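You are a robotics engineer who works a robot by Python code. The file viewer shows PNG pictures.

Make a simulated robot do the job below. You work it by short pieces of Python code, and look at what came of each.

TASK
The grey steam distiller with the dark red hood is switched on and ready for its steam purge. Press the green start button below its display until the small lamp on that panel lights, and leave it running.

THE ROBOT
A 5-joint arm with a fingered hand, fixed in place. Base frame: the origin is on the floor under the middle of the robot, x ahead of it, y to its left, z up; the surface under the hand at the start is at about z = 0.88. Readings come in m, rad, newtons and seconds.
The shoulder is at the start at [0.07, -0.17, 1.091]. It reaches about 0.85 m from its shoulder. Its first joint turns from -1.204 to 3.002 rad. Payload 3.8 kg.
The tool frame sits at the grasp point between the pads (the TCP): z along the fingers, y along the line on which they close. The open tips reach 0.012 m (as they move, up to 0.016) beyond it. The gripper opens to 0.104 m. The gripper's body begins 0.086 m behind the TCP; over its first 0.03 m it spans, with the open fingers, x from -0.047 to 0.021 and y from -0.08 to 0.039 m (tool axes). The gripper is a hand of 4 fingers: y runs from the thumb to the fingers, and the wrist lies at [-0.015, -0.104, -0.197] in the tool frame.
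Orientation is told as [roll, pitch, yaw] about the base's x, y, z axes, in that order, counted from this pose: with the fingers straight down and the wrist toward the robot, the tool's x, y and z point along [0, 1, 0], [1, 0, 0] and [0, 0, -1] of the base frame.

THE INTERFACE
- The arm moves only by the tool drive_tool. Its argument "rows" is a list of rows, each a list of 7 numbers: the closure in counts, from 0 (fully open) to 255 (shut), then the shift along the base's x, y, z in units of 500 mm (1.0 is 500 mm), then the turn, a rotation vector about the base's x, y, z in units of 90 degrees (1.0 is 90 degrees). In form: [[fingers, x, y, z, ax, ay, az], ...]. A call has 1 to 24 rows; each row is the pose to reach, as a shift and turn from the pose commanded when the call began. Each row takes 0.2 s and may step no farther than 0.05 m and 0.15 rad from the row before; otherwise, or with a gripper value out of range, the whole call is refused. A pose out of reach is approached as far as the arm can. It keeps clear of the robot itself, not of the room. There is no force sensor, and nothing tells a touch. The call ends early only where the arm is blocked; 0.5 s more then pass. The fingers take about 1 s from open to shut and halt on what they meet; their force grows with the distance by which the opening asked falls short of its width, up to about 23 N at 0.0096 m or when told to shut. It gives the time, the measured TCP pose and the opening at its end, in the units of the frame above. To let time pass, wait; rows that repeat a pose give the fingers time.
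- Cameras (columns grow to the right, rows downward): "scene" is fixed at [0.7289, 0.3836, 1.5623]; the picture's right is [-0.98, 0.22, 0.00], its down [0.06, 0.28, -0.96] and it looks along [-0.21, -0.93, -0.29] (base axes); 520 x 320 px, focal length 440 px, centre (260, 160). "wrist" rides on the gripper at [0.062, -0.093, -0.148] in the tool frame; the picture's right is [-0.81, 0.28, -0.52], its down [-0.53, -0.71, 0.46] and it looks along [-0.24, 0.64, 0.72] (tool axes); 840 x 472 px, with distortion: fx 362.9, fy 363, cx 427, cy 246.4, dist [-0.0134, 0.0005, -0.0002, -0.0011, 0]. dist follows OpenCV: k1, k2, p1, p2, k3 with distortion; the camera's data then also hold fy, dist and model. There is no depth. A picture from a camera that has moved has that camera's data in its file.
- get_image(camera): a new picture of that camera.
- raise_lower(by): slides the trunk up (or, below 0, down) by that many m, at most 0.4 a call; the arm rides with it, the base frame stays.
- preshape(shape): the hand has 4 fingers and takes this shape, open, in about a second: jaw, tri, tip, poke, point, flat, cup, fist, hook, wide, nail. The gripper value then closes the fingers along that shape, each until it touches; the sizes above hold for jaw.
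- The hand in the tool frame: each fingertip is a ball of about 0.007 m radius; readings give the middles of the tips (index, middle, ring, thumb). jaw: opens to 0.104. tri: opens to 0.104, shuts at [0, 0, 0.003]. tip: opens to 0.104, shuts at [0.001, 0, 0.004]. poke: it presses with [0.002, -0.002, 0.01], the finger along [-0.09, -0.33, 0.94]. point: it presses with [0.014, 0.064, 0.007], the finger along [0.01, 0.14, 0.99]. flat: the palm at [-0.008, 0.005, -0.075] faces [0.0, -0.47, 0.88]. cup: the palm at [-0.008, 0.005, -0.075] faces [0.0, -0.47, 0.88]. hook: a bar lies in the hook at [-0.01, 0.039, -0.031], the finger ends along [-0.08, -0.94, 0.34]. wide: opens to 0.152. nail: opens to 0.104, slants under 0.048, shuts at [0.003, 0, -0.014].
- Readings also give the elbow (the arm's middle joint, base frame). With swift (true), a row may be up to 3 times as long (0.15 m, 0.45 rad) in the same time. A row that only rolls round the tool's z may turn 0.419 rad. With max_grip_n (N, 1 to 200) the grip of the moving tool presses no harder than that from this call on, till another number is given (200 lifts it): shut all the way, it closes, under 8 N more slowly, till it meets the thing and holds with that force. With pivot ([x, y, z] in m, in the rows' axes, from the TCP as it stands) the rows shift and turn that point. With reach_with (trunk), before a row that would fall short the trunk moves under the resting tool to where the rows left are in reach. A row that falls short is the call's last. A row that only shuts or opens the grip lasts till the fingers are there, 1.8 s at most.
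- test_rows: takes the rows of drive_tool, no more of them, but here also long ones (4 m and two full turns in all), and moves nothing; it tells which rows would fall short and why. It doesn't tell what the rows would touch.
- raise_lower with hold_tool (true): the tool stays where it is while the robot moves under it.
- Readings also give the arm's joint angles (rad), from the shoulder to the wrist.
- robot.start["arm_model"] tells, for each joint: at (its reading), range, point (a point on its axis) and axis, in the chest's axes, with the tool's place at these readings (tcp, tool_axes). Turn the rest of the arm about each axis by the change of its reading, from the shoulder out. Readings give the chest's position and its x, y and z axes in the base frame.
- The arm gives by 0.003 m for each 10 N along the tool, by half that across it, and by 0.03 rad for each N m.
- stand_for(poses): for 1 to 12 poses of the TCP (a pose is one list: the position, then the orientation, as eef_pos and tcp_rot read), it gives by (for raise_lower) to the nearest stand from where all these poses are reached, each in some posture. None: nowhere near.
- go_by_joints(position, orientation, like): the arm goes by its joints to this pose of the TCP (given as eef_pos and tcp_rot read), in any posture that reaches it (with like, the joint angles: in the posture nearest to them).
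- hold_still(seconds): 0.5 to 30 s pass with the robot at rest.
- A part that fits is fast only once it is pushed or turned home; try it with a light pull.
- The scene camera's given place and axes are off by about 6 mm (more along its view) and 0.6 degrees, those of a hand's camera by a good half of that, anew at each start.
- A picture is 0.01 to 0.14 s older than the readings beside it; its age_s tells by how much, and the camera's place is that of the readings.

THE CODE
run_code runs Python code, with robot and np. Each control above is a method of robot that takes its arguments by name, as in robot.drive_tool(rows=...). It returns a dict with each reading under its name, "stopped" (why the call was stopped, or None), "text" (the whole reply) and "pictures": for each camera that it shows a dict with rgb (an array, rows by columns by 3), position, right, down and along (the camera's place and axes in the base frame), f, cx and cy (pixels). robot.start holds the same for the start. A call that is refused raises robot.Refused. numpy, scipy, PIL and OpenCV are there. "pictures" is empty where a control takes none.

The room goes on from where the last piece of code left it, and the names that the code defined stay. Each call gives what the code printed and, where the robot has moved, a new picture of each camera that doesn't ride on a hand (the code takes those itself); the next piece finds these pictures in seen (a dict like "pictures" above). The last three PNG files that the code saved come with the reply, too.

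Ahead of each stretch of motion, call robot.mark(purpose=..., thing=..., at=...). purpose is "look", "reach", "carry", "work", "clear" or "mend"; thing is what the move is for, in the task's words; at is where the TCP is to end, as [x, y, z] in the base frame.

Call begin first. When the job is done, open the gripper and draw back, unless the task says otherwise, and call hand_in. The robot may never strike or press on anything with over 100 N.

Request:
begin()

```text
The code runs in /workdir/runs/start0.
t: 0.0
eef_pos: [0.5822, -0.1356, 1.3631]
tcp_rot: [0.001, 0.0, -0.001]
finger_gap: 0.1034
shape: jaw
fingertips: [[0.0061, 0.0587, 0.0031], [-0.0111, 0.0595, 0.0042], [-0.0291, 0.0595, 0.0007], [0.0001, -0.0588, 0.0018]]
joint angles: [2.232, -0.031, 0.0, 0.424, 0.0, -2.011, 0.031]
elbow: [0.3226, -0.1597, 1.3251]
trunk travel left (down, up): [-0.544, 0.396]
chest position: [-0.0008, 0.0011, 1.0919]
chest axes: [[1.0, -0.0004, -0.0001], [0.0004, 1.0, 0.0001], [0.0001, -0.0001, 1.0]]
at 0 s; pictures: scene
```

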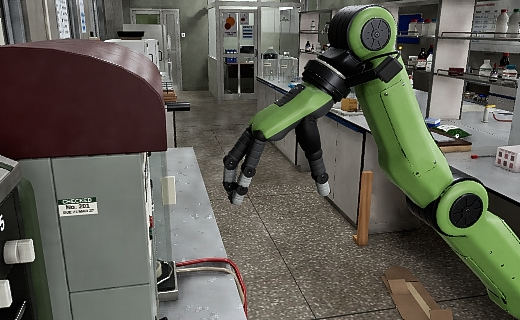

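```python
import pprint
from PIL import Image
s=robot.start
for k,v in s.items():
    if k not in('pictures',): print(k, v)
for k,p in s['pictures'].items():
    print(k,{a:b for a,b in p.items() if a!='rgb'})
r=robot.get_image(camera='wrist')
print(r.keys()); print(r['text'])
pw=r['pictures']['wrist']
print({a:b for a,b in pw.items() if a!='rgb'})
Image.fromarray(pw['rgb']).save('w0.png')
Image.fromarray(s['pictures']['scene']['rgb']).resize((1560,960),Image.LANCZOS).save('s0.png')
```

```text
stopped None
text t: 0.0
eef_pos: [0.5822, -0.1356, 1.3631]
tcp_rot: [0.001, 0.0, -0.001]
finger_gap: 0.1034
shape: jaw
fingertips: [[0.0061, 0.0587, 0.0031], [-0.0111, 0.0595, 0.0042], [-0.0291, 0.0595, 0.0007], [0.0001, -0.0588, 0.0018]]
joint angles: [2.232, -0.031, 0.0, 0.424, 0.0, -2.011, 0.031]
elbow: [0.3226, -0.1597, 1.3251]
trunk travel left (down, up): [-0.544, 0.396]
chest position: [-0.0008, 0.0011, 1.0919]
chest axes: [[1.0, -0.0004, -0.0001], [0.0004, 1.0, 0.0001], [0.0001, -0.0001, 1.0]]
t 0.0
eef_pos [0.5822, -0.1356, 1.3631]
tcp_rot [0.001, 0.0, -0.001]
finger_gap 0.1034
shape jaw
fingertips [[0.0061, 0.0587, 0.0031], [-0.0111, 0.0595, 0.0042], [-0.0291, 0.0595, 0.0007], [0.0001, -0.0588, 0.0018]]
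joint angles [2.232, -0.031, 0.0, 0.424, 0.0, -2.011, 0.031]
elbow [0.3226, -0.1597, 1.3251]
trunk travel left (down, up) [-0.544, 0.396]
chest position [-0.0008, 0.0011, 1.0919]
chest axes [[1.0, -0.0004, -0.0001], [0.0004, 1.0, 0.0001], [0.0001, -0.0001, 1.0]]
arm_model {'at': [2.23228, -0.03107, 0.0, 0.42342, 0.0, -2.0101, 0.03142], 'range': [[-1.15192, 2.96706], [-0.40143, 2.56563], [0.0, 0.0], [0.03491, 2.51327], [0.0, 0.0], [-2.00713, 2.00713], [-3.00197, 3.00197]], 'point': [[0.0699, -0.1003, 0.0001], [0.0699, -0.1694, 0.0001], [0.1503, -0.1663, 0.0626], [0.3195, -0.1589, 0.232], [0.388, -0.1559, 0.2983], [0.4779, -0.1505, 0.4687], [0.511, -0.1505, 0.4248]], 'axis': [[0.0, -1.0, 0.0001], [0.6144, -0.0001, -0.789], [0.0, 0.0, 0.0], [0.0245, -0.9995, 0.0192], [0.0, 0.0, 0.0], [0.0245, -0.9995, 0.0192], [0.6019, -0.0006, -0.7986]], 'slides': [False, False, False, False, False, False, False], 'tcp': [0.5824, -0.1356, 0.2715], 'tool_axes': [[0.0006, 1.0, -0.0003], [1.0, -0.0006, 0.0001], [0.0001, -0.0003, -1.0]]}
scene {'position': array([0.7289, 0.3836, 1.5623]), 'right': array([-0.9753,  0.221 ,  0.    ]), 'down': array([ 0.0632,  0.279 , -0.9582]), 'along': array([-0.2118, -0.9345, -0.2861]), 'f': 439.6, 'cx': 260.0, 'cy': 160.0, 'age_s': 0.033}
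wrist {'position': array([ 0.4891, -0.0739,  1.5095]), 'right': array([ 0.2745, -0.8108,  0.517 ]), 'down': array([-0.7132, -0.5323, -0.4561]), 'along': array([ 0.645 , -0.2436, -0.7243]), 'f': 362.9, 'cx': 427.0, 'cy': 246.4, 'fy': 363.0, 'dist': array([-0.0134,  0.0005, -0.0002, -0.0011,  0.    ]), 'model': 'radial', 'age_s': 0.044}
dict_keys(['stopped', 'text', 'taken', 'pictures'])
taken
{'position': array([ 0.4891, -0.0739,  1.5095]), 'right': array([ 0.2745, -0.8108,  0.517 ]), 'down': array([-0.7132, -0.5323, -0.4561]), 'along': array([ 0.645 , -0.2436, -0.7243]), 'f': 362.9, 'cx': 427.0, 'cy': 246.4, 'fy': 363.0, 'dist': array([-0.0134,  0.0005, -0.0002, -0.0011,  0.    ]), 'model': 'radial', 'age_s': 0.044}
at 0 s; pictures: w0.png, s0.png
```

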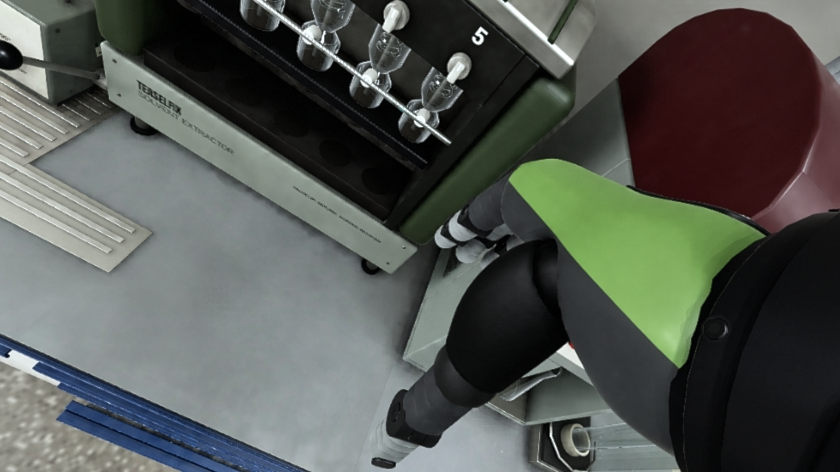

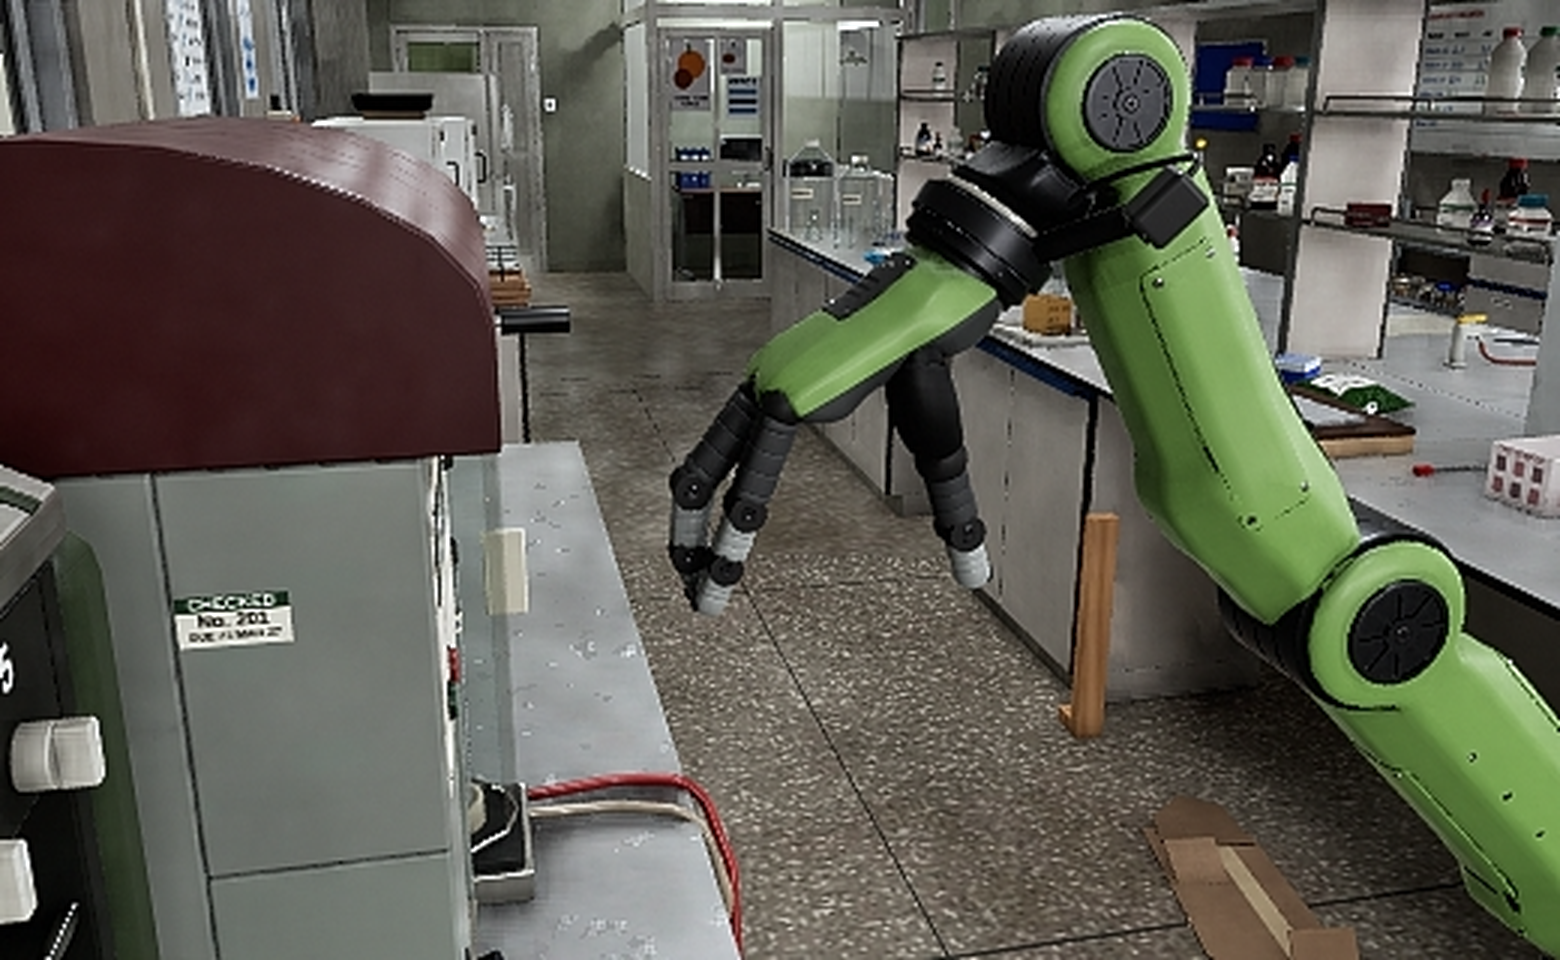

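```python
import cv2
ps=s['pictures']['scene']
def crop(p,box,k,name):
    im=Image.fromarray(p['rgb']).crop(box); im=im.resize((im.width*k,im.height*k),Image.BICUBIC); im.save(name)
crop(ps,(120,140,220,320),7,'s1.png')
crop(pw,(380,270,700,472),4,'w1.png')
def ray(p,u,v):
    if 'dist' in p:
        K=np.array([[p['f'],0,p['cx']],[0,p.get('fy',p['f']),p['cy']],[0,0,1]])
        x,y=cv2.undistortPoints(np.array([[[u,v]]],float),K,np.array(p['dist']))[0,0]
    else: x,y=(u-p['cx'])/p['f'],(v-p['cy'])/p['f']
    d=p['along']+x*p['right']+y*p['down']
    return np.array(p['position']),d/np.linalg.norm(d)
def tri(*obs):
    A=np.zeros((3,3));b=np.zeros(3);R=[]
    for p,u,v in obs:
        o,d=ray(p,u,v);M=np.eye(3)-np.outer(d,d);A+=M;b+=M@o;R.append((o,M))
    X=np.linalg.solve(A,b)
    return X,[float(np.linalg.norm(M@(X-o))) for o,M in R]
def hit(p,u,v,ax,val):
    o,d=ray(p,u,v);return o+d*(val-o[ax])/d[ax]
def proj(p,X):
    X=np.array(X)-p['position'];c=np.array([X@p['right'],X@p['down'],X@p['along']])
    if 'dist' in p:
        K=np.array([[p['f'],0,p['cx']],[0,p.get('fy',p['f']),p['cy']],[0,0,1]])
        return cv2.projectPoints(c[None],np.zeros(3),np.zeros(3),K,np.array(p['dist']))[0].ravel()
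    return np.array([p['cx']+p['f']*c[0]/c[2],p['cy']+p['f']*c[1]/c[2]])
np.set_printoptions(precision=4,suppress=True)
print(tri((ps,151.3,221),(pw,572,346)))
for uv in [(405,359),(530,425),(540,470),(370,268),(140,125),(110,270)]:
    print(uv,hit(pw,*uv,2,0.88),hit(pw,*uv,2,0.92))
```

```text
(array([ 0.7591, -0.4186,  1.2047]), [0.004123110196474951, 0.004123110196474563])
(405, 359) [ 0.7745 -0.3263  0.88  ] [ 0.7564 -0.3103  0.92  ]
(530, 425) [ 0.7799 -0.6534  0.88  ] [ 0.7615 -0.6166  0.92  ]
(540, 470) [ 0.7041 -0.6913  0.88  ] [ 0.6905 -0.6521  0.92  ]
(370, 268) [ 0.9121 -0.1858  0.88  ] [ 0.8852 -0.1786  0.92  ]
(140, 125) [0.9164 0.2987 0.88  ] [0.8892 0.275  0.92  ]
(110, 270) [0.6747 0.1525 0.88  ] [0.663  0.1381 0.92  ]
at 0 s; pictures: s1.png, w1.png
```

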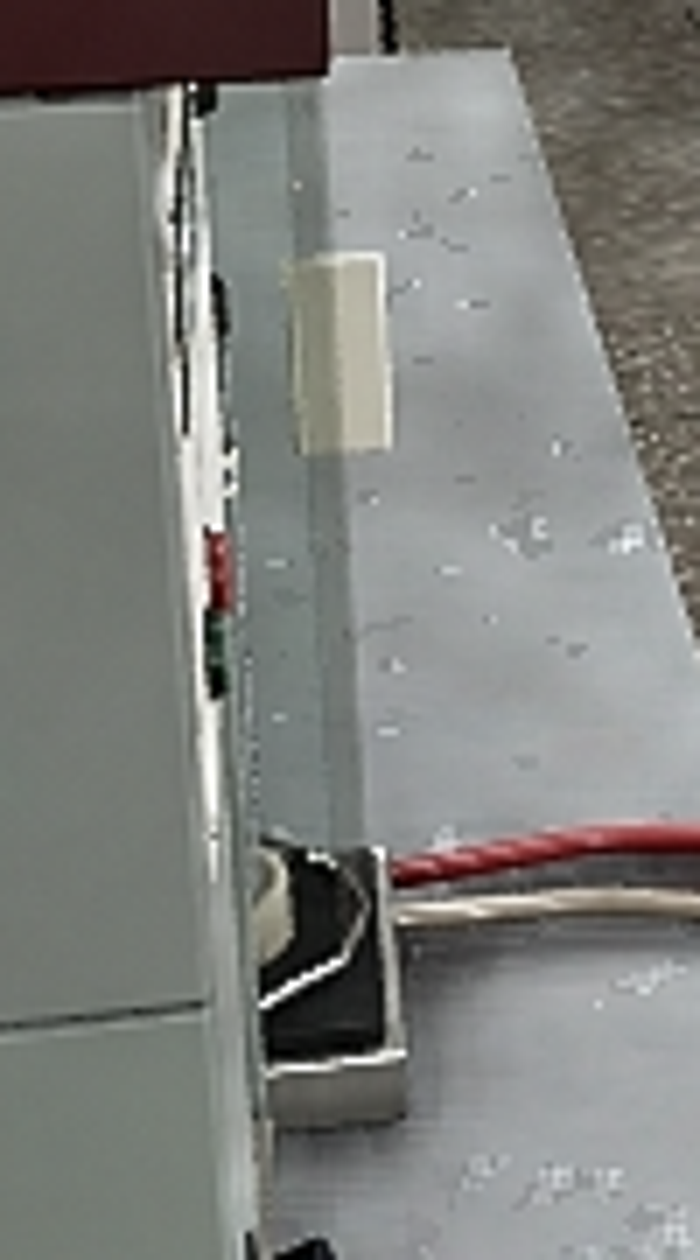

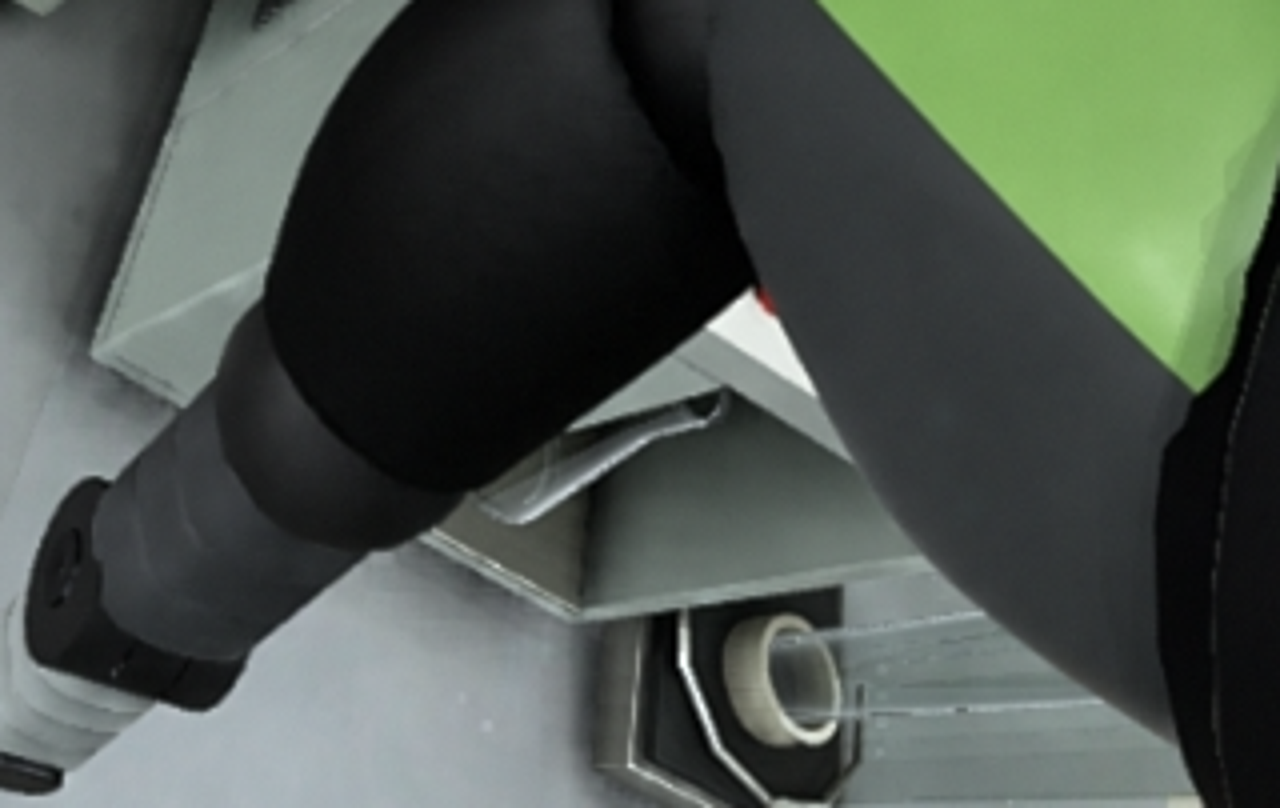

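```python
from scipy.spatial.transform import Rotation as Rot
from scipy.optimize import least_squares
print('green guess',hit(ps,151,233,2,1.205))
am=s['arm_model']
AT=np.array(am['at']);PT=np.array(am['point']);AX=np.array(am['axis']);RNG=np.array(am['range'])
act=[0,1,3,5,6]
R0=np.array([[0,1,0],[1,0,0],[0,0,-1]],float).T
def fk(q,chest=np.array(s['chest position']),full=False):
    R=np.eye(3);t=np.zeros(3);pts=[]
    for i in range(7):
        pts.append(R@PT[i]+t+chest)
        if i not in act: continue
        Ri=Rot.from_rotvec(AX[i]/np.linalg.norm(AX[i])*(q[i]-AT[i])).as_matrix()
        t=R@(PT[i]-Ri@PT[i])+t;R=R@Ri
    p=R@np.array(am['tcp'])+t+chest
    T=R@Rot.from_matrix(np.array(am['tool_axes']).T).as_matrix()
    return (p,T,pts) if full else (p,T)
def q7(x):
    q=np.zeros(7);q[act]=x;return q
def rpy(T): return Rot.from_matrix(T@R0.T).as_euler('xyz')
def Tof(r): return Rot.from_euler('xyz',r).as_matrix()@R0
print(fk(AT))
TIP={'point':(np.array([0.014,0.064,0.007]),np.array([0.01,0.14,0.99])),'poke':(np.array([0.002,-0.002,0.01]),np.array([-0.09,-0.33,0.94]))}
def ik(tip,d,shape,x0,wd=0.3,chest=np.array(s['chest position'])):
    tp,fd=TIP[shape];fd=fd/np.linalg.norm(fd);d=np.array(d,float);d/=np.linalg.norm(d)
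    def f(x):
        p,T=fk(q7(x),chest);return np.r_[p+T@tp-tip,wd*(T@fd-d)]
    r=least_squares(f,np.clip(x0,RNG[act,0]+1e-3,RNG[act,1]-1e-3),bounds=(RNG[act,0],RNG[act,1]))
    return r.x,np.linalg.norm(r.fun)
G=np.array([0.76,-0.375,1.205])
for shape in TIP:
  for dz in (0,-0.2,-0.4):
    for back in (0.15,0):
        x,e=ik(G-[back,0,0],[1,0,dz],shape,[0.8,0.2,1.2,-0.3,0])
        p,T,pts=fk(q7(x),full=True)
        print(shape,dz,back,x,round(e,4),'tcp',p,'rpy',rpy(T),'elbow',pts[3],'wrist',pts[5])
```

```text
green guess [ 0.7614 -0.3732  1.205 ]
(array([ 0.5816, -0.1345,  1.3634]), array([[ 0.0006,  1.    ,  0.0001],
       [ 1.    , -0.0006, -0.0003],
       [-0.0003,  0.0001, -1.    ]]))
point 0 0.15 [0.2909 1.4281 1.6969 0.2525 0.6063] 0.0 tcp [ 0.594  -0.4318  1.1756] rpy [-1.4642 -0.6888  1.3884] elbow [ 0.1113 -0.5044  1.0544] wrist [ 0.3839 -0.4982  1.137 ]
point 0 0 [ 0.7881  0.4955  1.4754 -0.2511  0.7497] 0.0 tcp [ 0.744  -0.3684  1.1414] rpy [ 1.1646 -1.2195 -1.1518] elbow [ 0.3018 -0.3298  0.9024] wrist [ 0.5339 -0.3567  1.0654]
point -0.2 0.15 [ 0.3555  1.1569  2.1669 -0.7759  1.4347] 0.0 tcp [ 0.5818 -0.3681  1.1458] rpy [ 0.7623 -1.1011 -0.7819] elbow [ 0.1444 -0.4792  0.9744] wrist [ 0.361  -0.356   1.1126]
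point -0.2 0 [ 0.852   0.4534  1.6388 -0.7401  0.8815] 0.0 tcp [ 0.7326 -0.3524  1.1495] rpy [ 1.04   -0.9008 -1.0674] elbow [ 0.3183 -0.3171  0.9134] wrist [ 0.5128 -0.3216  1.1216]
point -0.4 0.15 [ 0.9301  0.5059  2.2126 -1.7784  1.2943] 0.0 tcp [ 0.5804 -0.3248  1.1742] rpy [ 1.0915 -0.3542 -1.257 ] elbow [ 0.3249 -0.3329  0.9383] wrist [ 0.3688 -0.2622  1.2108]
point -0.4 0 [ 0.9776  0.4018  1.6685 -1.1111  0.8898] 0.0 tcp [ 0.7245 -0.3433  1.1594] rpy [ 0.9223 -0.6786 -1.0283] elbow [ 0.3448 -0.3012  0.9419] wrist [ 0.5054 -0.3019  1.1773]
poke 0 0.15 [0.5678 0.9525 1.5262 0.5997 0.6616] 0.0 tcp [ 0.6001 -0.3782  1.2051] rpy [-2.0746 -1.0161  2.2477] elbow [ 0.1999 -0.4451  0.9421] wrist [ 0.4506 -0.4795  1.0731]
poke 0 0 [0.994  0.4464 0.9586 0.6032 0.5571] 0.0 tcp [ 0.7501 -0.3778  1.2034] rpy [ 2.9532 -1.2217 -2.8741] elbow [ 0.342  -0.315   0.9499] wrist [ 0.6006 -0.3958  1.038 ]
poke -0.2 0.15 [0.5122 1.0565 1.6588 0.3482 0.8564] 0.0 tcp [ 0.6003 -0.3782  1.2067] rpy [-1.7973 -1.1922  1.9904] elbow [ 0.1768 -0.464   0.961 ] wrist [ 0.4262 -0.468   1.0987]
poke -0.2 0 [0.925  0.4777 1.2184 0.197  0.6281] 0.0 tcp [ 0.75   -0.3777  1.2051] rpy [ 2.3246 -1.3511 -2.276 ] elbow [ 0.3277 -0.3245  0.9342] wrist [ 0.5707 -0.3823  1.0714]
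poke -0.4 0.15 [0.4732 1.1373 1.805  0.0292 1.0702] 0.0 tcp [ 0.6006 -0.3781  1.208 ] rpy [-1.2048 -1.382   1.3692] elbow [ 0.1604 -0.4765  0.9787] wrist [ 0.4048 -0.443   1.1213]
poke -0.4 0 [ 0.9241  0.4801  1.3836 -0.1792  0.6719] 0.0 tcp [ 0.75   -0.3774  1.2067] rpy [ 1.4549 -1.2948 -1.4621] elbow [ 0.3273 -0.3252  0.9342] wrist [ 0.5497 -0.363   1.1083]
at 0 s; pictures: none, as the robot has not moved
```

```python
for uv in [(0,335),(150,402),(305,470)]:
    print('bench edge',hit(pw,*uv,2,0.88))
robot.mark(purpose='reach',thing='green start button',at=[0.75,-0.375,1.205])
r=robot.preshape(shape='poke');print(r['text'])
pw1=robot.get_image(camera='wrist')['pictures']['wrist']
Image.fromarray(pw1['rgb']).resize((1680,944),Image.BICUBIC).save('w2.png')
```

```text
bench edge [0.5496 0.1825 0.88  ]
bench edge [ 0.5489 -0.0025  0.88  ]
bench edge [ 0.5478 -0.2336  0.88  ]
t: 1.6
eef_pos: [0.5823, -0.1356, 1.3631]
tcp_rot: [0.001, 0.0, -0.001]
finger_gap: 0.0
shape: poke
fingertips: [[0.0018, 0.0031, 0.0042], [-0.0085, -0.0031, -0.0454], [-0.0244, -0.0081, -0.0497], [0.0097, 0.0008, -0.0391]]
joint angles: [2.232, -0.031, 0.0, 0.424, 0.0, -2.009, 0.031]
elbow: [0.3226, -0.1597, 1.3251]
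trunk travel left (down, up): [-0.544, 0.396]
chest position: [-0.0009, 0.0011, 1.0919]
chest axes: [[1.0, 0.0, 0.0], [0.0, 1.0, 0.0001], [0.0, -0.0001, 1.0]]
at 2 s; pictures: scene, w2.png
```

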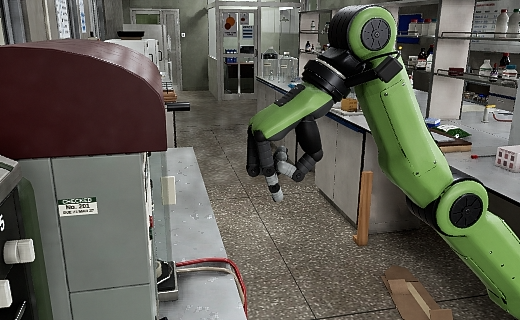

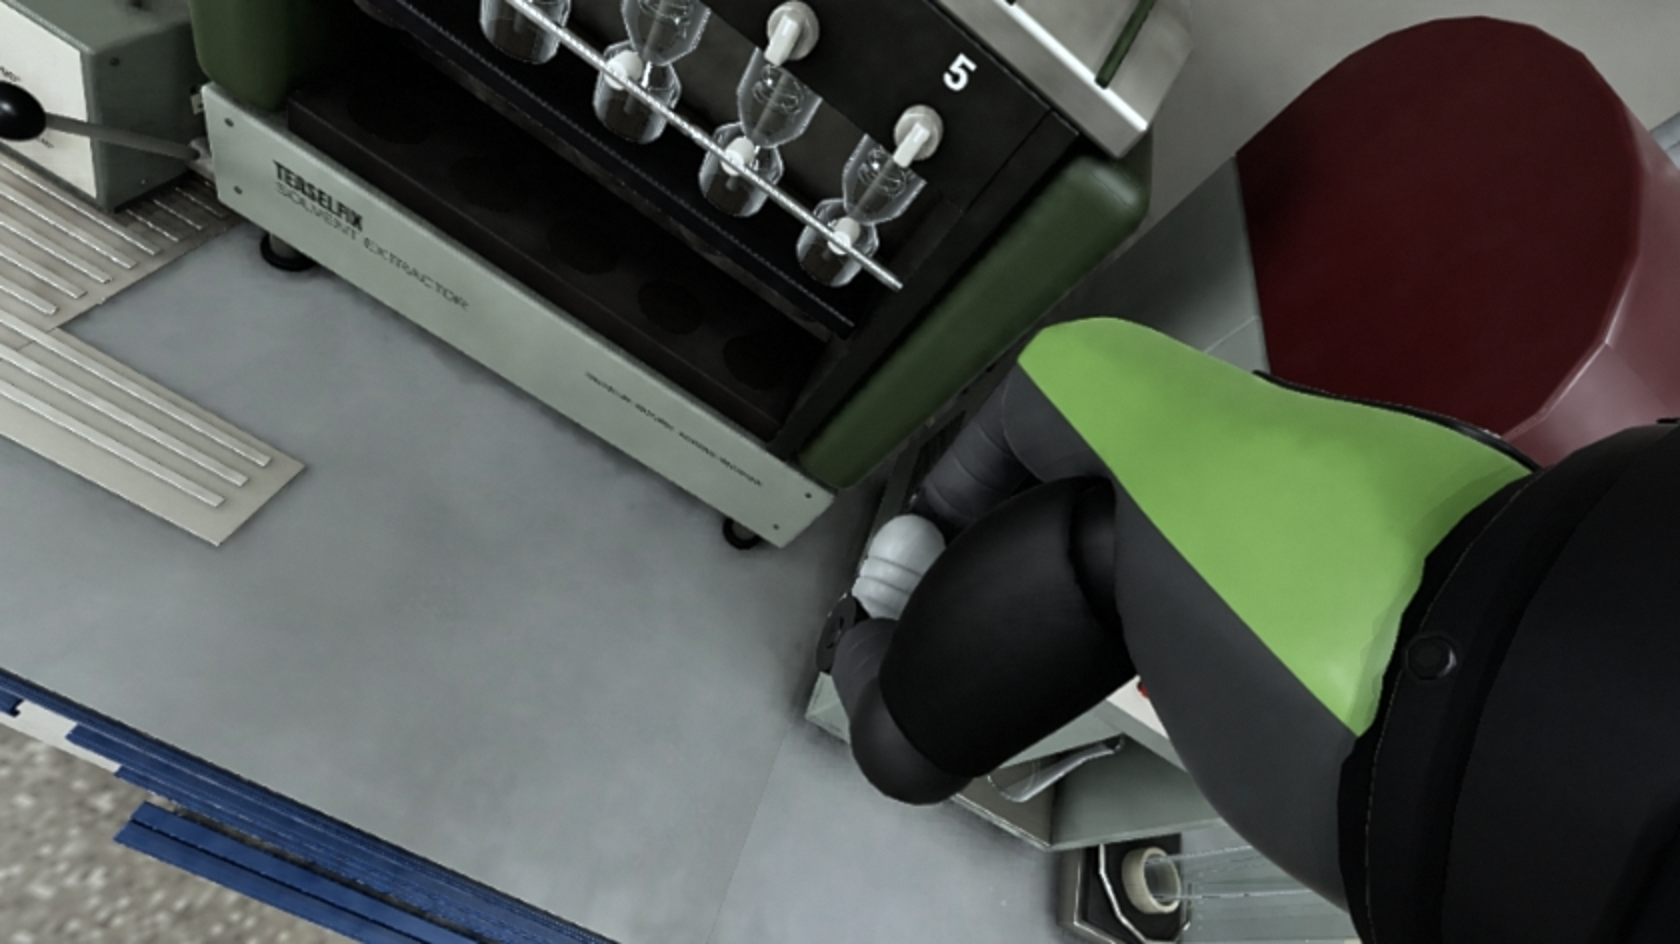

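```python
tp,fd=TIP['poke']
xf,e=ik(G,[1,0,-0.35],'poke',[0.9,0.48,1.3,-0.1,0.67]);pf,Tf=fk(q7(xf));print(xf,pf,Tf)
def ik2(tip,Tw,x0,w=0.02,chest=np.array(s['chest position'])):
    def f(x):
        p,T=fk(q7(x),chest);return np.r_[p+T@tp-tip,w*Rot.from_matrix(T@Tw.T).as_rotvec()]
    r=least_squares(f,np.clip(x0,RNG[act,0]+1e-3,RNG[act,1]-1e-3),bounds=(RNG[act,0],RNG[act,1]),xtol=1e-12,ftol=1e-12)
    return r.x
for b in (0,0.03,0.06,0.09,0.12,0.15):
    x=ik2(G-[b,0,0],Tf,xf);p,T,pts=fk(q7(x),full=True)
    print(b,x,p+T@tp,'finger',T@fd,'y',T[:,1],'ang',Rot.from_matrix(T@Tf.T).magnitude().round(3),'elbow',pts[3])
xs=ik2(G-[0.13,0,0],Tf,xf);p1,T1=fk(q7(xs))
x0=AT[act].copy();p0,T0=fk(AT)
def path(x0,xs,n):
    p0,_=fk(q7(x0));p1,_=fk(q7(xs));out=[];
    for i in range(1,n+1):
        u=i/n;a=0.5*(u-np.sin(2*np.pi*u)/(2*np.pi))+0.5*u if False else (1-np.cos(np.pi*u))/2*0.6+0.4*u
        xj=x0+(xs-x0)*a;pt=p0+(p1-p0)*a
        r=least_squares(lambda x:np.r_[fk(q7(x))[0]-pt,0.01*(x-xj)],np.clip(xj,RNG[act,0]+1e-4,RNG[act,1]-1e-4),bounds=(RNG[act,0],RNG[act,1]))
        out.append(r.x)
    return out
P=path(x0,xs,18)
pp,Tp=p0,T0
for x in P:
    p,T,pts=fk(q7(x),full=True)
    print(x,p,'step',np.linalg.norm(p-pp).round(3),Rot.from_matrix(T@Tp.T).magnitude().round(3),'el',pts[3],'knuckle',p+T@np.array([0,0.041,-0.06]));pp,Tp=p,T
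```

```text
[ 0.9188  0.4822  1.3505 -0.0896  0.6652] [ 0.75   -0.3775  1.2063] [[-0.0099 -0.0101  0.9999]
 [ 0.9697 -0.2442  0.0071]
 [ 0.2441  0.9697  0.0122]]
Traceback (most recent call last):
  File "code5", line 10, in <module>
    print(b,x,p+T@tp,'finger',T@fd,'y',T[:,1],'ang',Rot.from_matrix(T@Tf.T).magnitude().round(3),'elbow',pts[3])
                                                    ^^^^^^^^^^^^^^^^^^^^^^^^^^^^^^^^^^^^^^^^^
AttributeError: 'float' object has no attribute 'round'
at 2 s; pictures: none, as the robot has not moved
```

```python
def ang(A,B): return round(float(Rot.from_matrix(A@B.T).magnitude()),3)
for b in (0,0.03,0.06,0.09,0.12,0.15):
    x=ik2(G-[b,0,0],Tf,xf);p,T,pts=fk(q7(x),full=True)
    print(b,x,p+T@tp,'finger',T@fd,'y',T[:,1],'ang',ang(T,Tf),'elbow',pts[3])
xs=ik2(G-[0.13,0,0],Tf,xf);p1,T1=fk(q7(xs))
x0=AT[act].copy();p0,T0=fk(AT)
def path(x0,xs,n):
    p0,_=fk(q7(x0));p1,_=fk(q7(xs));out=[];
    for i in range(1,n+1):
        u=i/n;a=(1-np.cos(np.pi*u))/2*0.6+0.4*u
        xj=x0+(xs-x0)*a;pt=p0+(p1-p0)*a
        r=least_squares(lambda x:np.r_[fk(q7(x))[0]-pt,0.01*(x-xj)],np.clip(xj,RNG[act,0]+1e-4,RNG[act,1]-1e-4),bounds=(RNG[act,0],RNG[act,1]))
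        out.append(r.x)
    return out
P=path(x0,xs,18)
pp,Tp=p0,T0
for x in P:
    p,T,pts=fk(q7(x),full=True)
    print(x,p,'step',np.linalg.norm(p-pp).round(3),ang(T,Tp),'el',pts[3],'knuckle',p+T@np.array([0,0.041,-0.06]));pp,Tp=p,T
```

```text
0 [ 0.9188  0.4822  1.3505 -0.0896  0.6652] [ 0.76  -0.375  1.205] finger [ 0.9441 -0.     -0.3304] y [-0.0101 -0.2442  0.9697] ang 0.0 elbow [ 0.3262 -0.3258  0.9331]
0.03 [ 0.8379  0.5508  1.5017 -0.1719  0.7422] [ 0.73  -0.375  1.205] finger [ 0.9404  0.0106 -0.3407] y [ 0.0038 -0.2359  0.9718] ang 0.02 elbow [ 0.304  -0.3461  0.9205]
0.06 [ 0.7609  0.6349  1.6387 -0.2504  0.8332] [ 0.7   -0.375  1.205] finger [ 0.934   0.0219 -0.3575] y [ 0.0246 -0.2272  0.9735] ang 0.045 elbow [ 0.2791 -0.3698  0.9145]
0.09 [ 0.6849  0.7397  1.7667 -0.332   0.9435] [ 0.67  -0.375  1.205] finger [ 0.9228  0.0327 -0.3847] y [ 0.0562 -0.2195  0.974 ] ang 0.077 elbow [ 0.2507 -0.3973  0.9166]
0.12 [ 0.6083  0.8715  1.8911 -0.4303  1.079 ] [ 0.6401 -0.375   1.2051] finger [ 0.9036  0.0386 -0.4273] y [ 0.1031 -0.2167  0.9708] ang 0.119 elbow [ 0.2183 -0.4282  0.9297]
0.15 [ 0.5328  1.0309  2.0201 -0.5708  1.24  ] [ 0.6101 -0.3749  1.2052] finger [ 0.8735  0.029  -0.4865] y [ 0.1641 -0.2298  0.9593] ang 0.175 elbow [ 0.1833 -0.4596  0.9568]
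[ 2.2354 -0.0189  0.3992 -2.0071  0.0457] [ 0.5827 -0.141   1.3593] step 0.008 0.032 el [ 0.3181 -0.1619  1.3247] knuckle [ 0.6248 -0.1428  1.4185]
[ 2.2345 -0.0023  0.3785 -2.0071  0.0669] [ 0.5842 -0.1497  1.3537] step 0.01 0.043 el [ 0.3183 -0.1676  1.3245] knuckle [ 0.6274 -0.1542  1.412 ]
[ 2.232   0.0184  0.3559 -2.0071  0.093 ] [ 0.586  -0.1605  1.3469] step 0.013 0.053 el [ 0.3188 -0.1746  1.3239] knuckle [ 0.6305 -0.1682  1.4039]
[ 2.2273  0.0429  0.3336 -2.0071  0.1234] [ 0.5882 -0.1732  1.3388] step 0.015 0.061 el [ 0.3197 -0.1829  1.3226] knuckle [ 0.6337 -0.1847  1.3942]
[ 2.2197  0.0709  0.3133 -2.0071  0.1571] [ 0.5906 -0.1877  1.3296] step 0.017 0.068 el [ 0.321  -0.1924  1.3203] knuckle [ 0.637  -0.2034  1.3833]
[ 1.5767  0.1086  1.7344 -2.0071  0.2094] [ 0.5934 -0.2036  1.3197] step 0.019 0.785 el [ 0.4065 -0.2052  1.1237] knuckle [ 0.5872 -0.2173  1.3908]
[ 1.5455  0.1469  1.7527 -2.0071  0.2983] [ 0.596  -0.2205  1.3088] step 0.02 0.103 el [ 0.4056 -0.2181  1.1132] knuckle [ 0.5889 -0.2397  1.3785]
[ 1.5143  0.1869  1.7664 -2.0071  0.3957] [ 0.5987 -0.2382  1.2974] step 0.021 0.111 el [ 0.4039 -0.2315  1.1028] knuckle [ 0.5903 -0.2629  1.3652]
[ 1.3477  0.2455  1.9509 -1.833   0.5169] [ 0.6015 -0.2563  1.2857] step 0.022 0.223 el [ 0.3969 -0.2509  1.0481] knuckle [ 0.5775 -0.282   1.3493]
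[ 1.024   0.3728  2.136  -1.3109  0.6495] [ 0.6043 -0.2744  1.2742] step 0.022 0.403 el [ 0.3546 -0.2921  0.9529] knuckle [ 0.5572 -0.2928  1.3264]
[ 0.8928  0.4819  2.1335 -1.0674  0.7447] [ 0.6071 -0.2921  1.2628] step 0.021 0.125 el [ 0.322  -0.3258  0.9264] knuckle [ 0.5545 -0.3077  1.3105]
[ 0.8051  0.5828  2.1068 -0.8984  0.8273] [ 0.6097 -0.309   1.2519] step 0.02 0.072 el [ 0.294  -0.3553  0.917 ] knuckle [ 0.5548 -0.3228  1.2975]
[ 0.7403  0.6725  2.0731 -0.7725  0.9003] [ 0.6122 -0.3249  1.2418] step 0.019 0.047 el [ 0.2701 -0.3799  0.9159] knuckle [ 0.5564 -0.3375  1.2866]
[ 0.6903  0.7488  2.0383 -0.6759  0.9645] [ 0.6144 -0.3392  1.2326] step 0.017 0.033 el [ 0.2503 -0.3995  0.9192] knuckle [ 0.5585 -0.3513  1.2773]
[ 0.6512  0.8112  2.0054 -0.601   1.0198] [ 0.6164 -0.3519  1.2244] step 0.015 0.024 el [ 0.2344 -0.4146  0.9241] knuckle [ 0.5607 -0.3638  1.2695]
[ 0.6211  0.8601  1.9761 -0.5435  1.0661] [ 0.6181 -0.3627  1.2175] step 0.013 0.018 el [ 0.2221 -0.4257  0.9292] knuckle [ 0.5628 -0.3746  1.2631]
[ 0.5986  0.8966  1.9517 -0.5008  1.103 ] [ 0.6195 -0.3714  1.2119] step 0.01 0.013 el [ 0.213  -0.4336  0.9337] knuckle [ 0.5646 -0.3835  1.258 ]
[ 0.5827  0.9221  1.9332 -0.4708  1.1304] [ 0.6205 -0.3779  1.2077] step 0.008 0.01 el [ 0.2067 -0.4389  0.9371] knuckle [ 0.566  -0.3903  1.2542]
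at 2 s; pictures: none, as the robot has not moved
```

```python
def jpath(x0,xs,n):
    return [x0+(xs-x0)*((1-np.cos(np.pi*i/n))/2*0.6+0.4*i/n) for i in range(1,n+1)]
x0=AT[act].copy()
P=jpath(x0,xs,14)
pp,Tp=p0,T0
for x in P:
    p,T,pts=fk(q7(x),full=True)
    print(x,p,'step',np.linalg.norm(p-pp).round(3),ang(T,Tp),'el',pts[3],'knuckle',p+T@np.array([0,0.041,-0.06]));pp,Tp=p,T
def rows_of(poses,pc,Tc,g=0):
    return [[g,*((p-pc)/0.5),*(Rot.from_matrix(T@Tc.T).as_rotvec()/(np.pi/2))] for p,T in poses]
pc=np.array(r['eef_pos']);Tc=Tof(r['tcp_rot'])
rows=rows_of([fk(q7(x)) for x in P],p0,T0)
rows=[[float(v) for v in w] for w in rows]
print(robot.test_rows(rows=rows)['text'])
```

```text
[ 2.1727  0.0033  0.4779 -1.9545  0.0711] [ 0.6071 -0.1529  1.3538] step 0.033 0.09 el [ 0.3322 -0.1695  1.3087] knuckle [ 0.6449 -0.158   1.4157]
[ 2.089   0.0517  0.5545 -1.8764  0.1269] [ 0.6401 -0.181   1.3393] step 0.046 0.126 el [ 0.349  -0.1859  1.2857] knuckle [ 0.6727 -0.1928  1.4032]
[ 1.9829  0.113   0.6516 -1.7774  0.1975] [ 0.6762 -0.2201  1.3198] step 0.057 0.157 el [ 0.3664 -0.2066  1.2543] knuckle [ 0.7011 -0.2392  1.3853]
[ 1.8574  0.1855  0.7665 -1.6603  0.2811] [ 0.7095 -0.2699  1.296 ] step 0.064 0.181 el [ 0.3808 -0.231   1.2148] knuckle [ 0.7242 -0.2955  1.3624]
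[ 1.7165  0.267   0.8955 -1.5288  0.3751] [ 0.7338 -0.3275  1.2704] step 0.068 0.194 el [ 0.3888 -0.2579  1.1689] knuckle [ 0.736  -0.3568  1.3368]
[ 1.5648  0.3546  1.0344 -1.3872  0.4761] [ 0.7444 -0.3866  1.247 ] step 0.064 0.196 el [ 0.3877 -0.2863  1.1198] knuckle [ 0.7332 -0.416   1.3126]
[ 1.4075  0.4455  1.1783 -1.2404  0.5809] [ 0.7404 -0.4386  1.2301] step 0.055 0.188 el [ 0.3762 -0.3147  1.0715] knuckle [ 0.7164 -0.4642  1.2937]
[ 1.2503  0.5364  1.3222 -1.0937  0.6857] [ 0.7251 -0.4747  1.2217] step 0.04 0.175 el [ 0.3554 -0.3419  1.0282] knuckle [ 0.6903 -0.4945  1.2824]
[ 1.0985  0.624   1.4611 -0.9521  0.7867] [ 0.7041 -0.4897  1.2203] step 0.026 0.162 el [ 0.328  -0.3668  0.9931] knuckle [ 0.6611 -0.5036  1.2772]
[ 0.9576  0.7055  1.5901 -0.8206  0.8806] [ 0.6824 -0.4837  1.2219] step 0.023 0.152 el [ 0.2975 -0.3885  0.9675] knuckle [ 0.6337 -0.4935  1.2749]
[ 0.8321  0.778   1.705  -0.7035  0.9642] [ 0.6627 -0.4619  1.2222] step 0.029 0.143 el [ 0.2679 -0.4067  0.9511] knuckle [ 0.6104 -0.4702  1.2719]
[ 0.726   0.8393  1.802  -0.6045  1.0349] [ 0.6457 -0.4321  1.2192] step 0.034 0.131 el [ 0.2418 -0.4211  0.9421] knuckle [ 0.5916 -0.441   1.2669]
[ 0.6423  0.8877  1.8787 -0.5263  1.0907] [ 0.6314 -0.4021  1.2137] step 0.034 0.111 el [ 0.2212 -0.4317  0.9382] knuckle [ 0.5768 -0.4127  1.2604]
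[ 0.5827  0.9221  1.9332 -0.4708  1.1304] [ 0.6205 -0.3779  1.2077] step 0.027 0.084 el [ 0.2067 -0.4389  0.9371] knuckle [ 0.566  -0.3903  1.2542]
every row is in reach
fingertips at the last pose, as now bent (base frame): [[0.626, -0.378, 1.21], [0.576, -0.39, 1.206], [0.572, -0.405, 1.199], [0.582, -0.372, 1.213]]
at 2 s; pictures: scene
```

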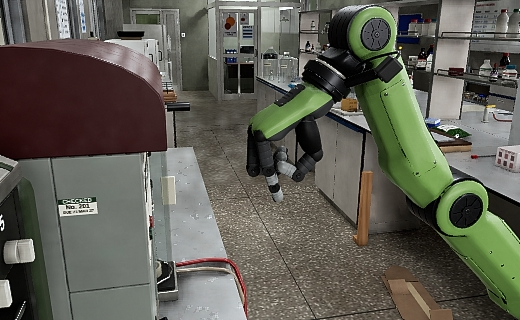

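```python
n=18
x0c=np.clip(x0,RNG[act,0],RNG[act,1])
init=np.array(jpath(x0c,xs,n))[:-1]
u=(p1-p0)/np.linalg.norm(p1-p0)
def cost(v):
    X=np.vstack([x0c,x0c,v.reshape(-1,5),xs,xs])
    F=[fk(q7(x)) for x in X]
    Pp=np.array([f[0] for f in F])
    d=Pp-p0;off=d-np.outer(d@u,u)
    W=np.array([Rot.from_matrix(F[i+1][1]@F[i][1].T).as_rotvec() for i in range(len(F)-1)])
    return np.r_[np.diff(X,2,axis=0).ravel()*1.0,np.diff(X,axis=0).ravel()*0.3,np.diff(Pp,2,axis=0).ravel()*8,off.ravel()*1.2,np.maximum(Pp[:,0]-0.625,0)*5,W.ravel()*0.8]
lo=np.tile(RNG[act,0]+0.003,n-1);hi=np.tile(RNG[act,1]-0.003,n-1)
res=least_squares(cost,np.clip(init.ravel(),lo+1e-4,hi-1e-4),bounds=(lo,hi),max_nfev=30)
P=list(res.x.reshape(-1,5))+[xs]
pp,Tp=p0,T0
for x in P:
    p,T,pts=fk(q7(x),full=True)
    print(x,p,'step',np.linalg.norm(p-pp).round(3),ang(T,Tp),'el',pts[3],'knuckle',p+T@np.array([0,0.041,-0.06]));pp,Tp=p,T
```

```text
[ 2.1964 -0.0237  0.4999 -2.0041  0.0392] [ 0.5893 -0.1382  1.3658] step 0.009 0.049 el [ 0.3269 -0.1603  1.3148] knuckle [ 0.6275 -0.1393  1.4277]
[ 2.1333 -0.0108  0.6307 -2.0041  0.0498] [ 0.5992 -0.1452  1.3671] step 0.012 0.072 el [ 0.3405 -0.1647  1.2982] knuckle [ 0.6331 -0.1479  1.4314]
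[ 2.0508  0.0066  0.797  -2.0041  0.0619] [ 0.609  -0.1552  1.3658] step 0.014 0.089 el [ 0.3566 -0.1706  1.2751] knuckle [ 0.6373 -0.1598  1.4326]
[ 1.9547  0.0283  0.9859 -2.0041  0.077 ] [ 0.6161 -0.1679  1.3606] step 0.015 0.099 el [ 0.3727 -0.178   1.2466] knuckle [ 0.6378 -0.1745  1.4296]
[ 1.8501  0.0543  1.1822 -1.9951  0.0959] [ 0.6204 -0.1827  1.3516] step 0.018 0.109 el [ 0.3868 -0.1868  1.214 ] knuckle [ 0.6348 -0.1911  1.4224]
[ 1.7401  0.0851  1.3736 -1.9684  0.1203] [ 0.6228 -0.1993  1.3397] step 0.021 0.118 el [ 0.3976 -0.1972  1.1783] knuckle [ 0.6291 -0.2091  1.4114]
[ 1.6258  0.1213  1.5505 -1.919   0.1527] [ 0.6241 -0.2171  1.3256] step 0.023 0.125 el [ 0.404  -0.2095  1.1401] knuckle [ 0.6217 -0.2279  1.3974]
[ 1.5075  0.1638  1.7061 -1.8443  0.196 ] [ 0.6248 -0.2359  1.3101] step 0.024 0.128 el [ 0.4053 -0.2238  1.1004] knuckle [ 0.6135 -0.2469  1.3811]
[ 1.3858  0.2139  1.8356 -1.744   0.253 ] [ 0.6251 -0.2551  1.2941] step 0.025 0.126 el [ 0.4007 -0.2405  1.0601] knuckle [ 0.6052 -0.2658  1.3632]
[ 1.262   0.2732  1.936  -1.6195  0.326 ] [ 0.6252 -0.2745  1.2782] step 0.025 0.121 el [ 0.3896 -0.26    1.0209] knuckle [ 0.5972 -0.2843  1.3446]
[ 1.1385  0.3432  2.006  -1.4747  0.4158] [ 0.6251 -0.2935  1.2631] step 0.024 0.112 el [ 0.3719 -0.2826  0.985 ] knuckle [ 0.59   -0.3022  1.3261]
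[ 1.0189  0.4249  2.0466 -1.315   0.5213] [ 0.625  -0.3118  1.2491] step 0.023 0.1 el [ 0.3481 -0.3084  0.9551] knuckle [ 0.5837 -0.3194  1.3084]
[ 0.9072  0.5176  2.0605 -1.1471  0.6391] [ 0.6247 -0.3288  1.2368] step 0.021 0.087 el [ 0.3198 -0.3364  0.9337] knuckle [ 0.5785 -0.3358  1.2925]
[ 0.8074  0.6176  2.052  -0.9782  0.763 ] [ 0.6243 -0.344   1.2266] step 0.018 0.077 el [ 0.2896 -0.365   0.9221] knuckle [ 0.5744 -0.3511  1.2789]
[ 0.7227  0.7179  2.0268 -0.8157  0.8844] [ 0.6236 -0.357   1.2186] step 0.015 0.071 el [ 0.2605 -0.3917  0.9199] knuckle [ 0.5712 -0.3649  1.2683]
[ 0.6558  0.8091  1.9922 -0.6678  0.9936] [ 0.6227 -0.3673  1.2129] step 0.012 0.067 el [ 0.2355 -0.4141  0.9244] knuckle [ 0.5689 -0.3766  1.2609]
[ 0.6084  0.8806  1.9572 -0.5466  1.0796] [ 0.6215 -0.3744  1.2093] step 0.008 0.059 el [ 0.217  -0.4302  0.9316] knuckle [ 0.5671 -0.3854  1.2563]
[ 0.5827  0.9221  1.9332 -0.4708  1.1304] [ 0.6205 -0.3779  1.2077] step 0.004 0.039 el [ 0.2067 -0.4389  0.9371] knuckle [ 0.566  -0.3903  1.2542]
at 2 s; pictures: none, as the robot has not moved
```

```python
rows=[[float(v) for v in w] for w in rows_of([fk(q7(x)) for x in P],p0,T0)]
t=robot.test_rows(rows=rows);print(t['text'])
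if 'every row is in reach' in t['text']:
    robot.mark(purpose='reach',thing='green start button',at=[float(v) for v in p1])
    r=robot.drive_tool(rows=rows);print(r['text'])
    pw2=robot.get_image(camera='wrist')['pictures']['wrist']
    Image.fromarray(pw2['rgb']).resize((1680,944),Image.BICUBIC).save('w3.png')
    print(p1,rpy(T1))
```

```text
every row is in reach
fingertips at the last pose, as now bent (base frame): [[0.626, -0.378, 1.21], [0.576, -0.39, 1.206], [0.572, -0.405, 1.199], [0.582, -0.372, 1.213]]
t: 5.8
eef_pos: [0.6212, -0.3776, 1.2057]
tcp_rot: [1.107, -1.315, -1.059]
finger_gap: 0.0
shape: poke
fingertips: [[0.0016, 0.0007, 0.0031], [-0.0088, -0.0037, -0.0471], [-0.0256, -0.0066, -0.055], [0.006, -0.0025, -0.0409]]
joint angles: [0.579, 0.923, 0.0, 1.936, 0.0, -0.471, 1.136]
elbow: [0.2072, -0.4386, 0.9365]
joints allow a turn about the tool's z of: [0.0, 0.0]
trunk travel left (down, up): [-0.544, 0.396]
chest position: [-0.0009, 0.001, 1.0919]
chest axes: [[1.0, 0.0, 0.0], [0.0, 1.0, 0.0002], [0.0, -0.0002, 1.0]]
[ 0.6205 -0.3779  1.2077] [ 1.1045 -1.3177 -1.0601]
at 6 s; pictures: scene, w3.png
```

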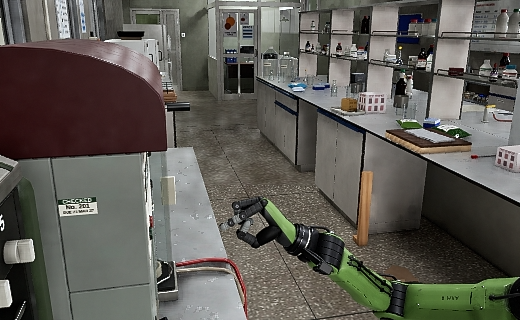

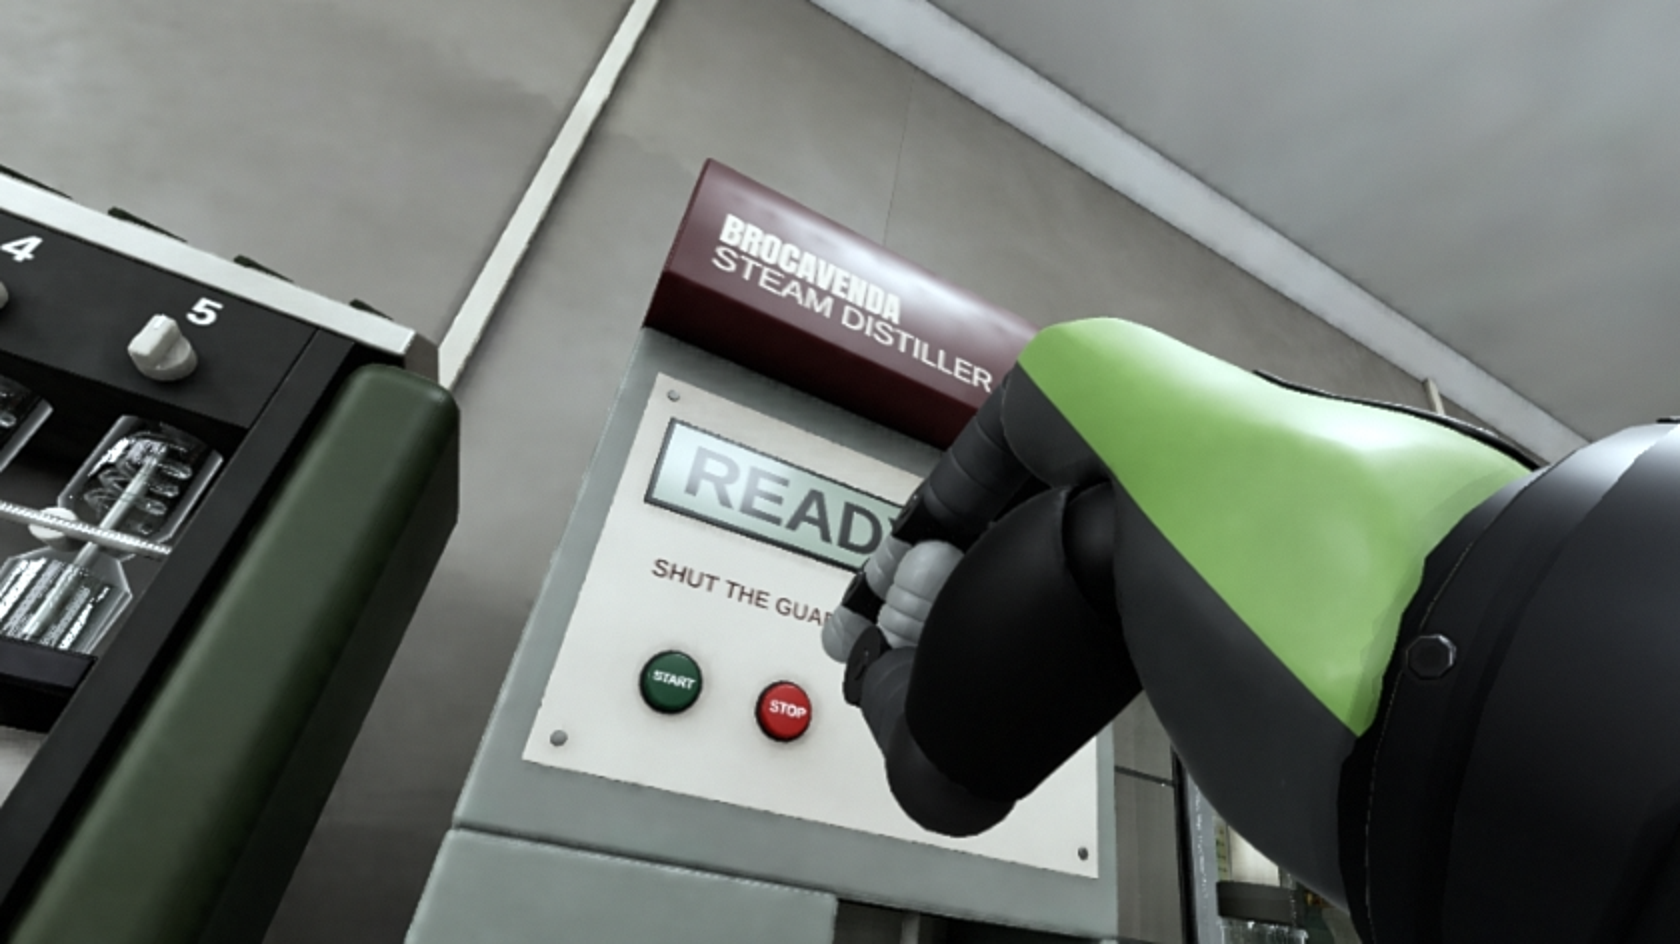

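```python
ps2=seen['scene']
crop(pw2,(300,300,440,390),10,'w4.png')
crop(ps2,(135,180,185,260),14,'s2.png')
crop(ps2,(190,180,350,290),7,'s3.png')
print({a:b for a,b in pw2.items() if a!='rgb'})
print('green',tri((ps2,151,233),(pw2,335.8,340.3)))
print('red',tri((ps2,151.3,221),(pw2,392.5,355.3)),tri((pw,572,346),(pw2,392.5,355.3)))
print('finger proj',proj(pw2,np.array(r['eef_pos'])+Tof(r['tcp_rot'])@np.array(r['fingertips'][0])),proj(ps2,np.array(r['eef_pos'])+Tof(r['tcp_rot'])@np.array(r['fingertips'][0])))
```

```text
{'position': array([ 0.4602, -0.3068,  1.1476]), 'right': array([-0.4512, -0.8812,  0.1408]), 'down': array([ 0.3815, -0.333 , -0.8623]), 'along': array([ 0.8068, -0.3353,  0.4865]), 'f': 362.9, 'cx': 427.0, 'cy': 246.4, 'fy': 363.0, 'dist': array([-0.0134,  0.0005, -0.0002, -0.0011,  0.    ]), 'model': 'radial', 'age_s': 0.04}
green (array([ 0.7602, -0.3644,  1.2121]), [0.0027598354172775567, 0.0027598354172775267])
red (array([ 0.7602, -0.4151,  1.2123]), [0.0020766342215690105, 0.0020766342215690005]) (array([ 0.7493, -0.4101,  1.2104]), [0.0022581472532894895, 0.0022581472532895463])
finger proj [417.5714 315.2547] [225.2762 224.5789]
at 6 s; pictures: w4.png, s2.png, s3.png
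```

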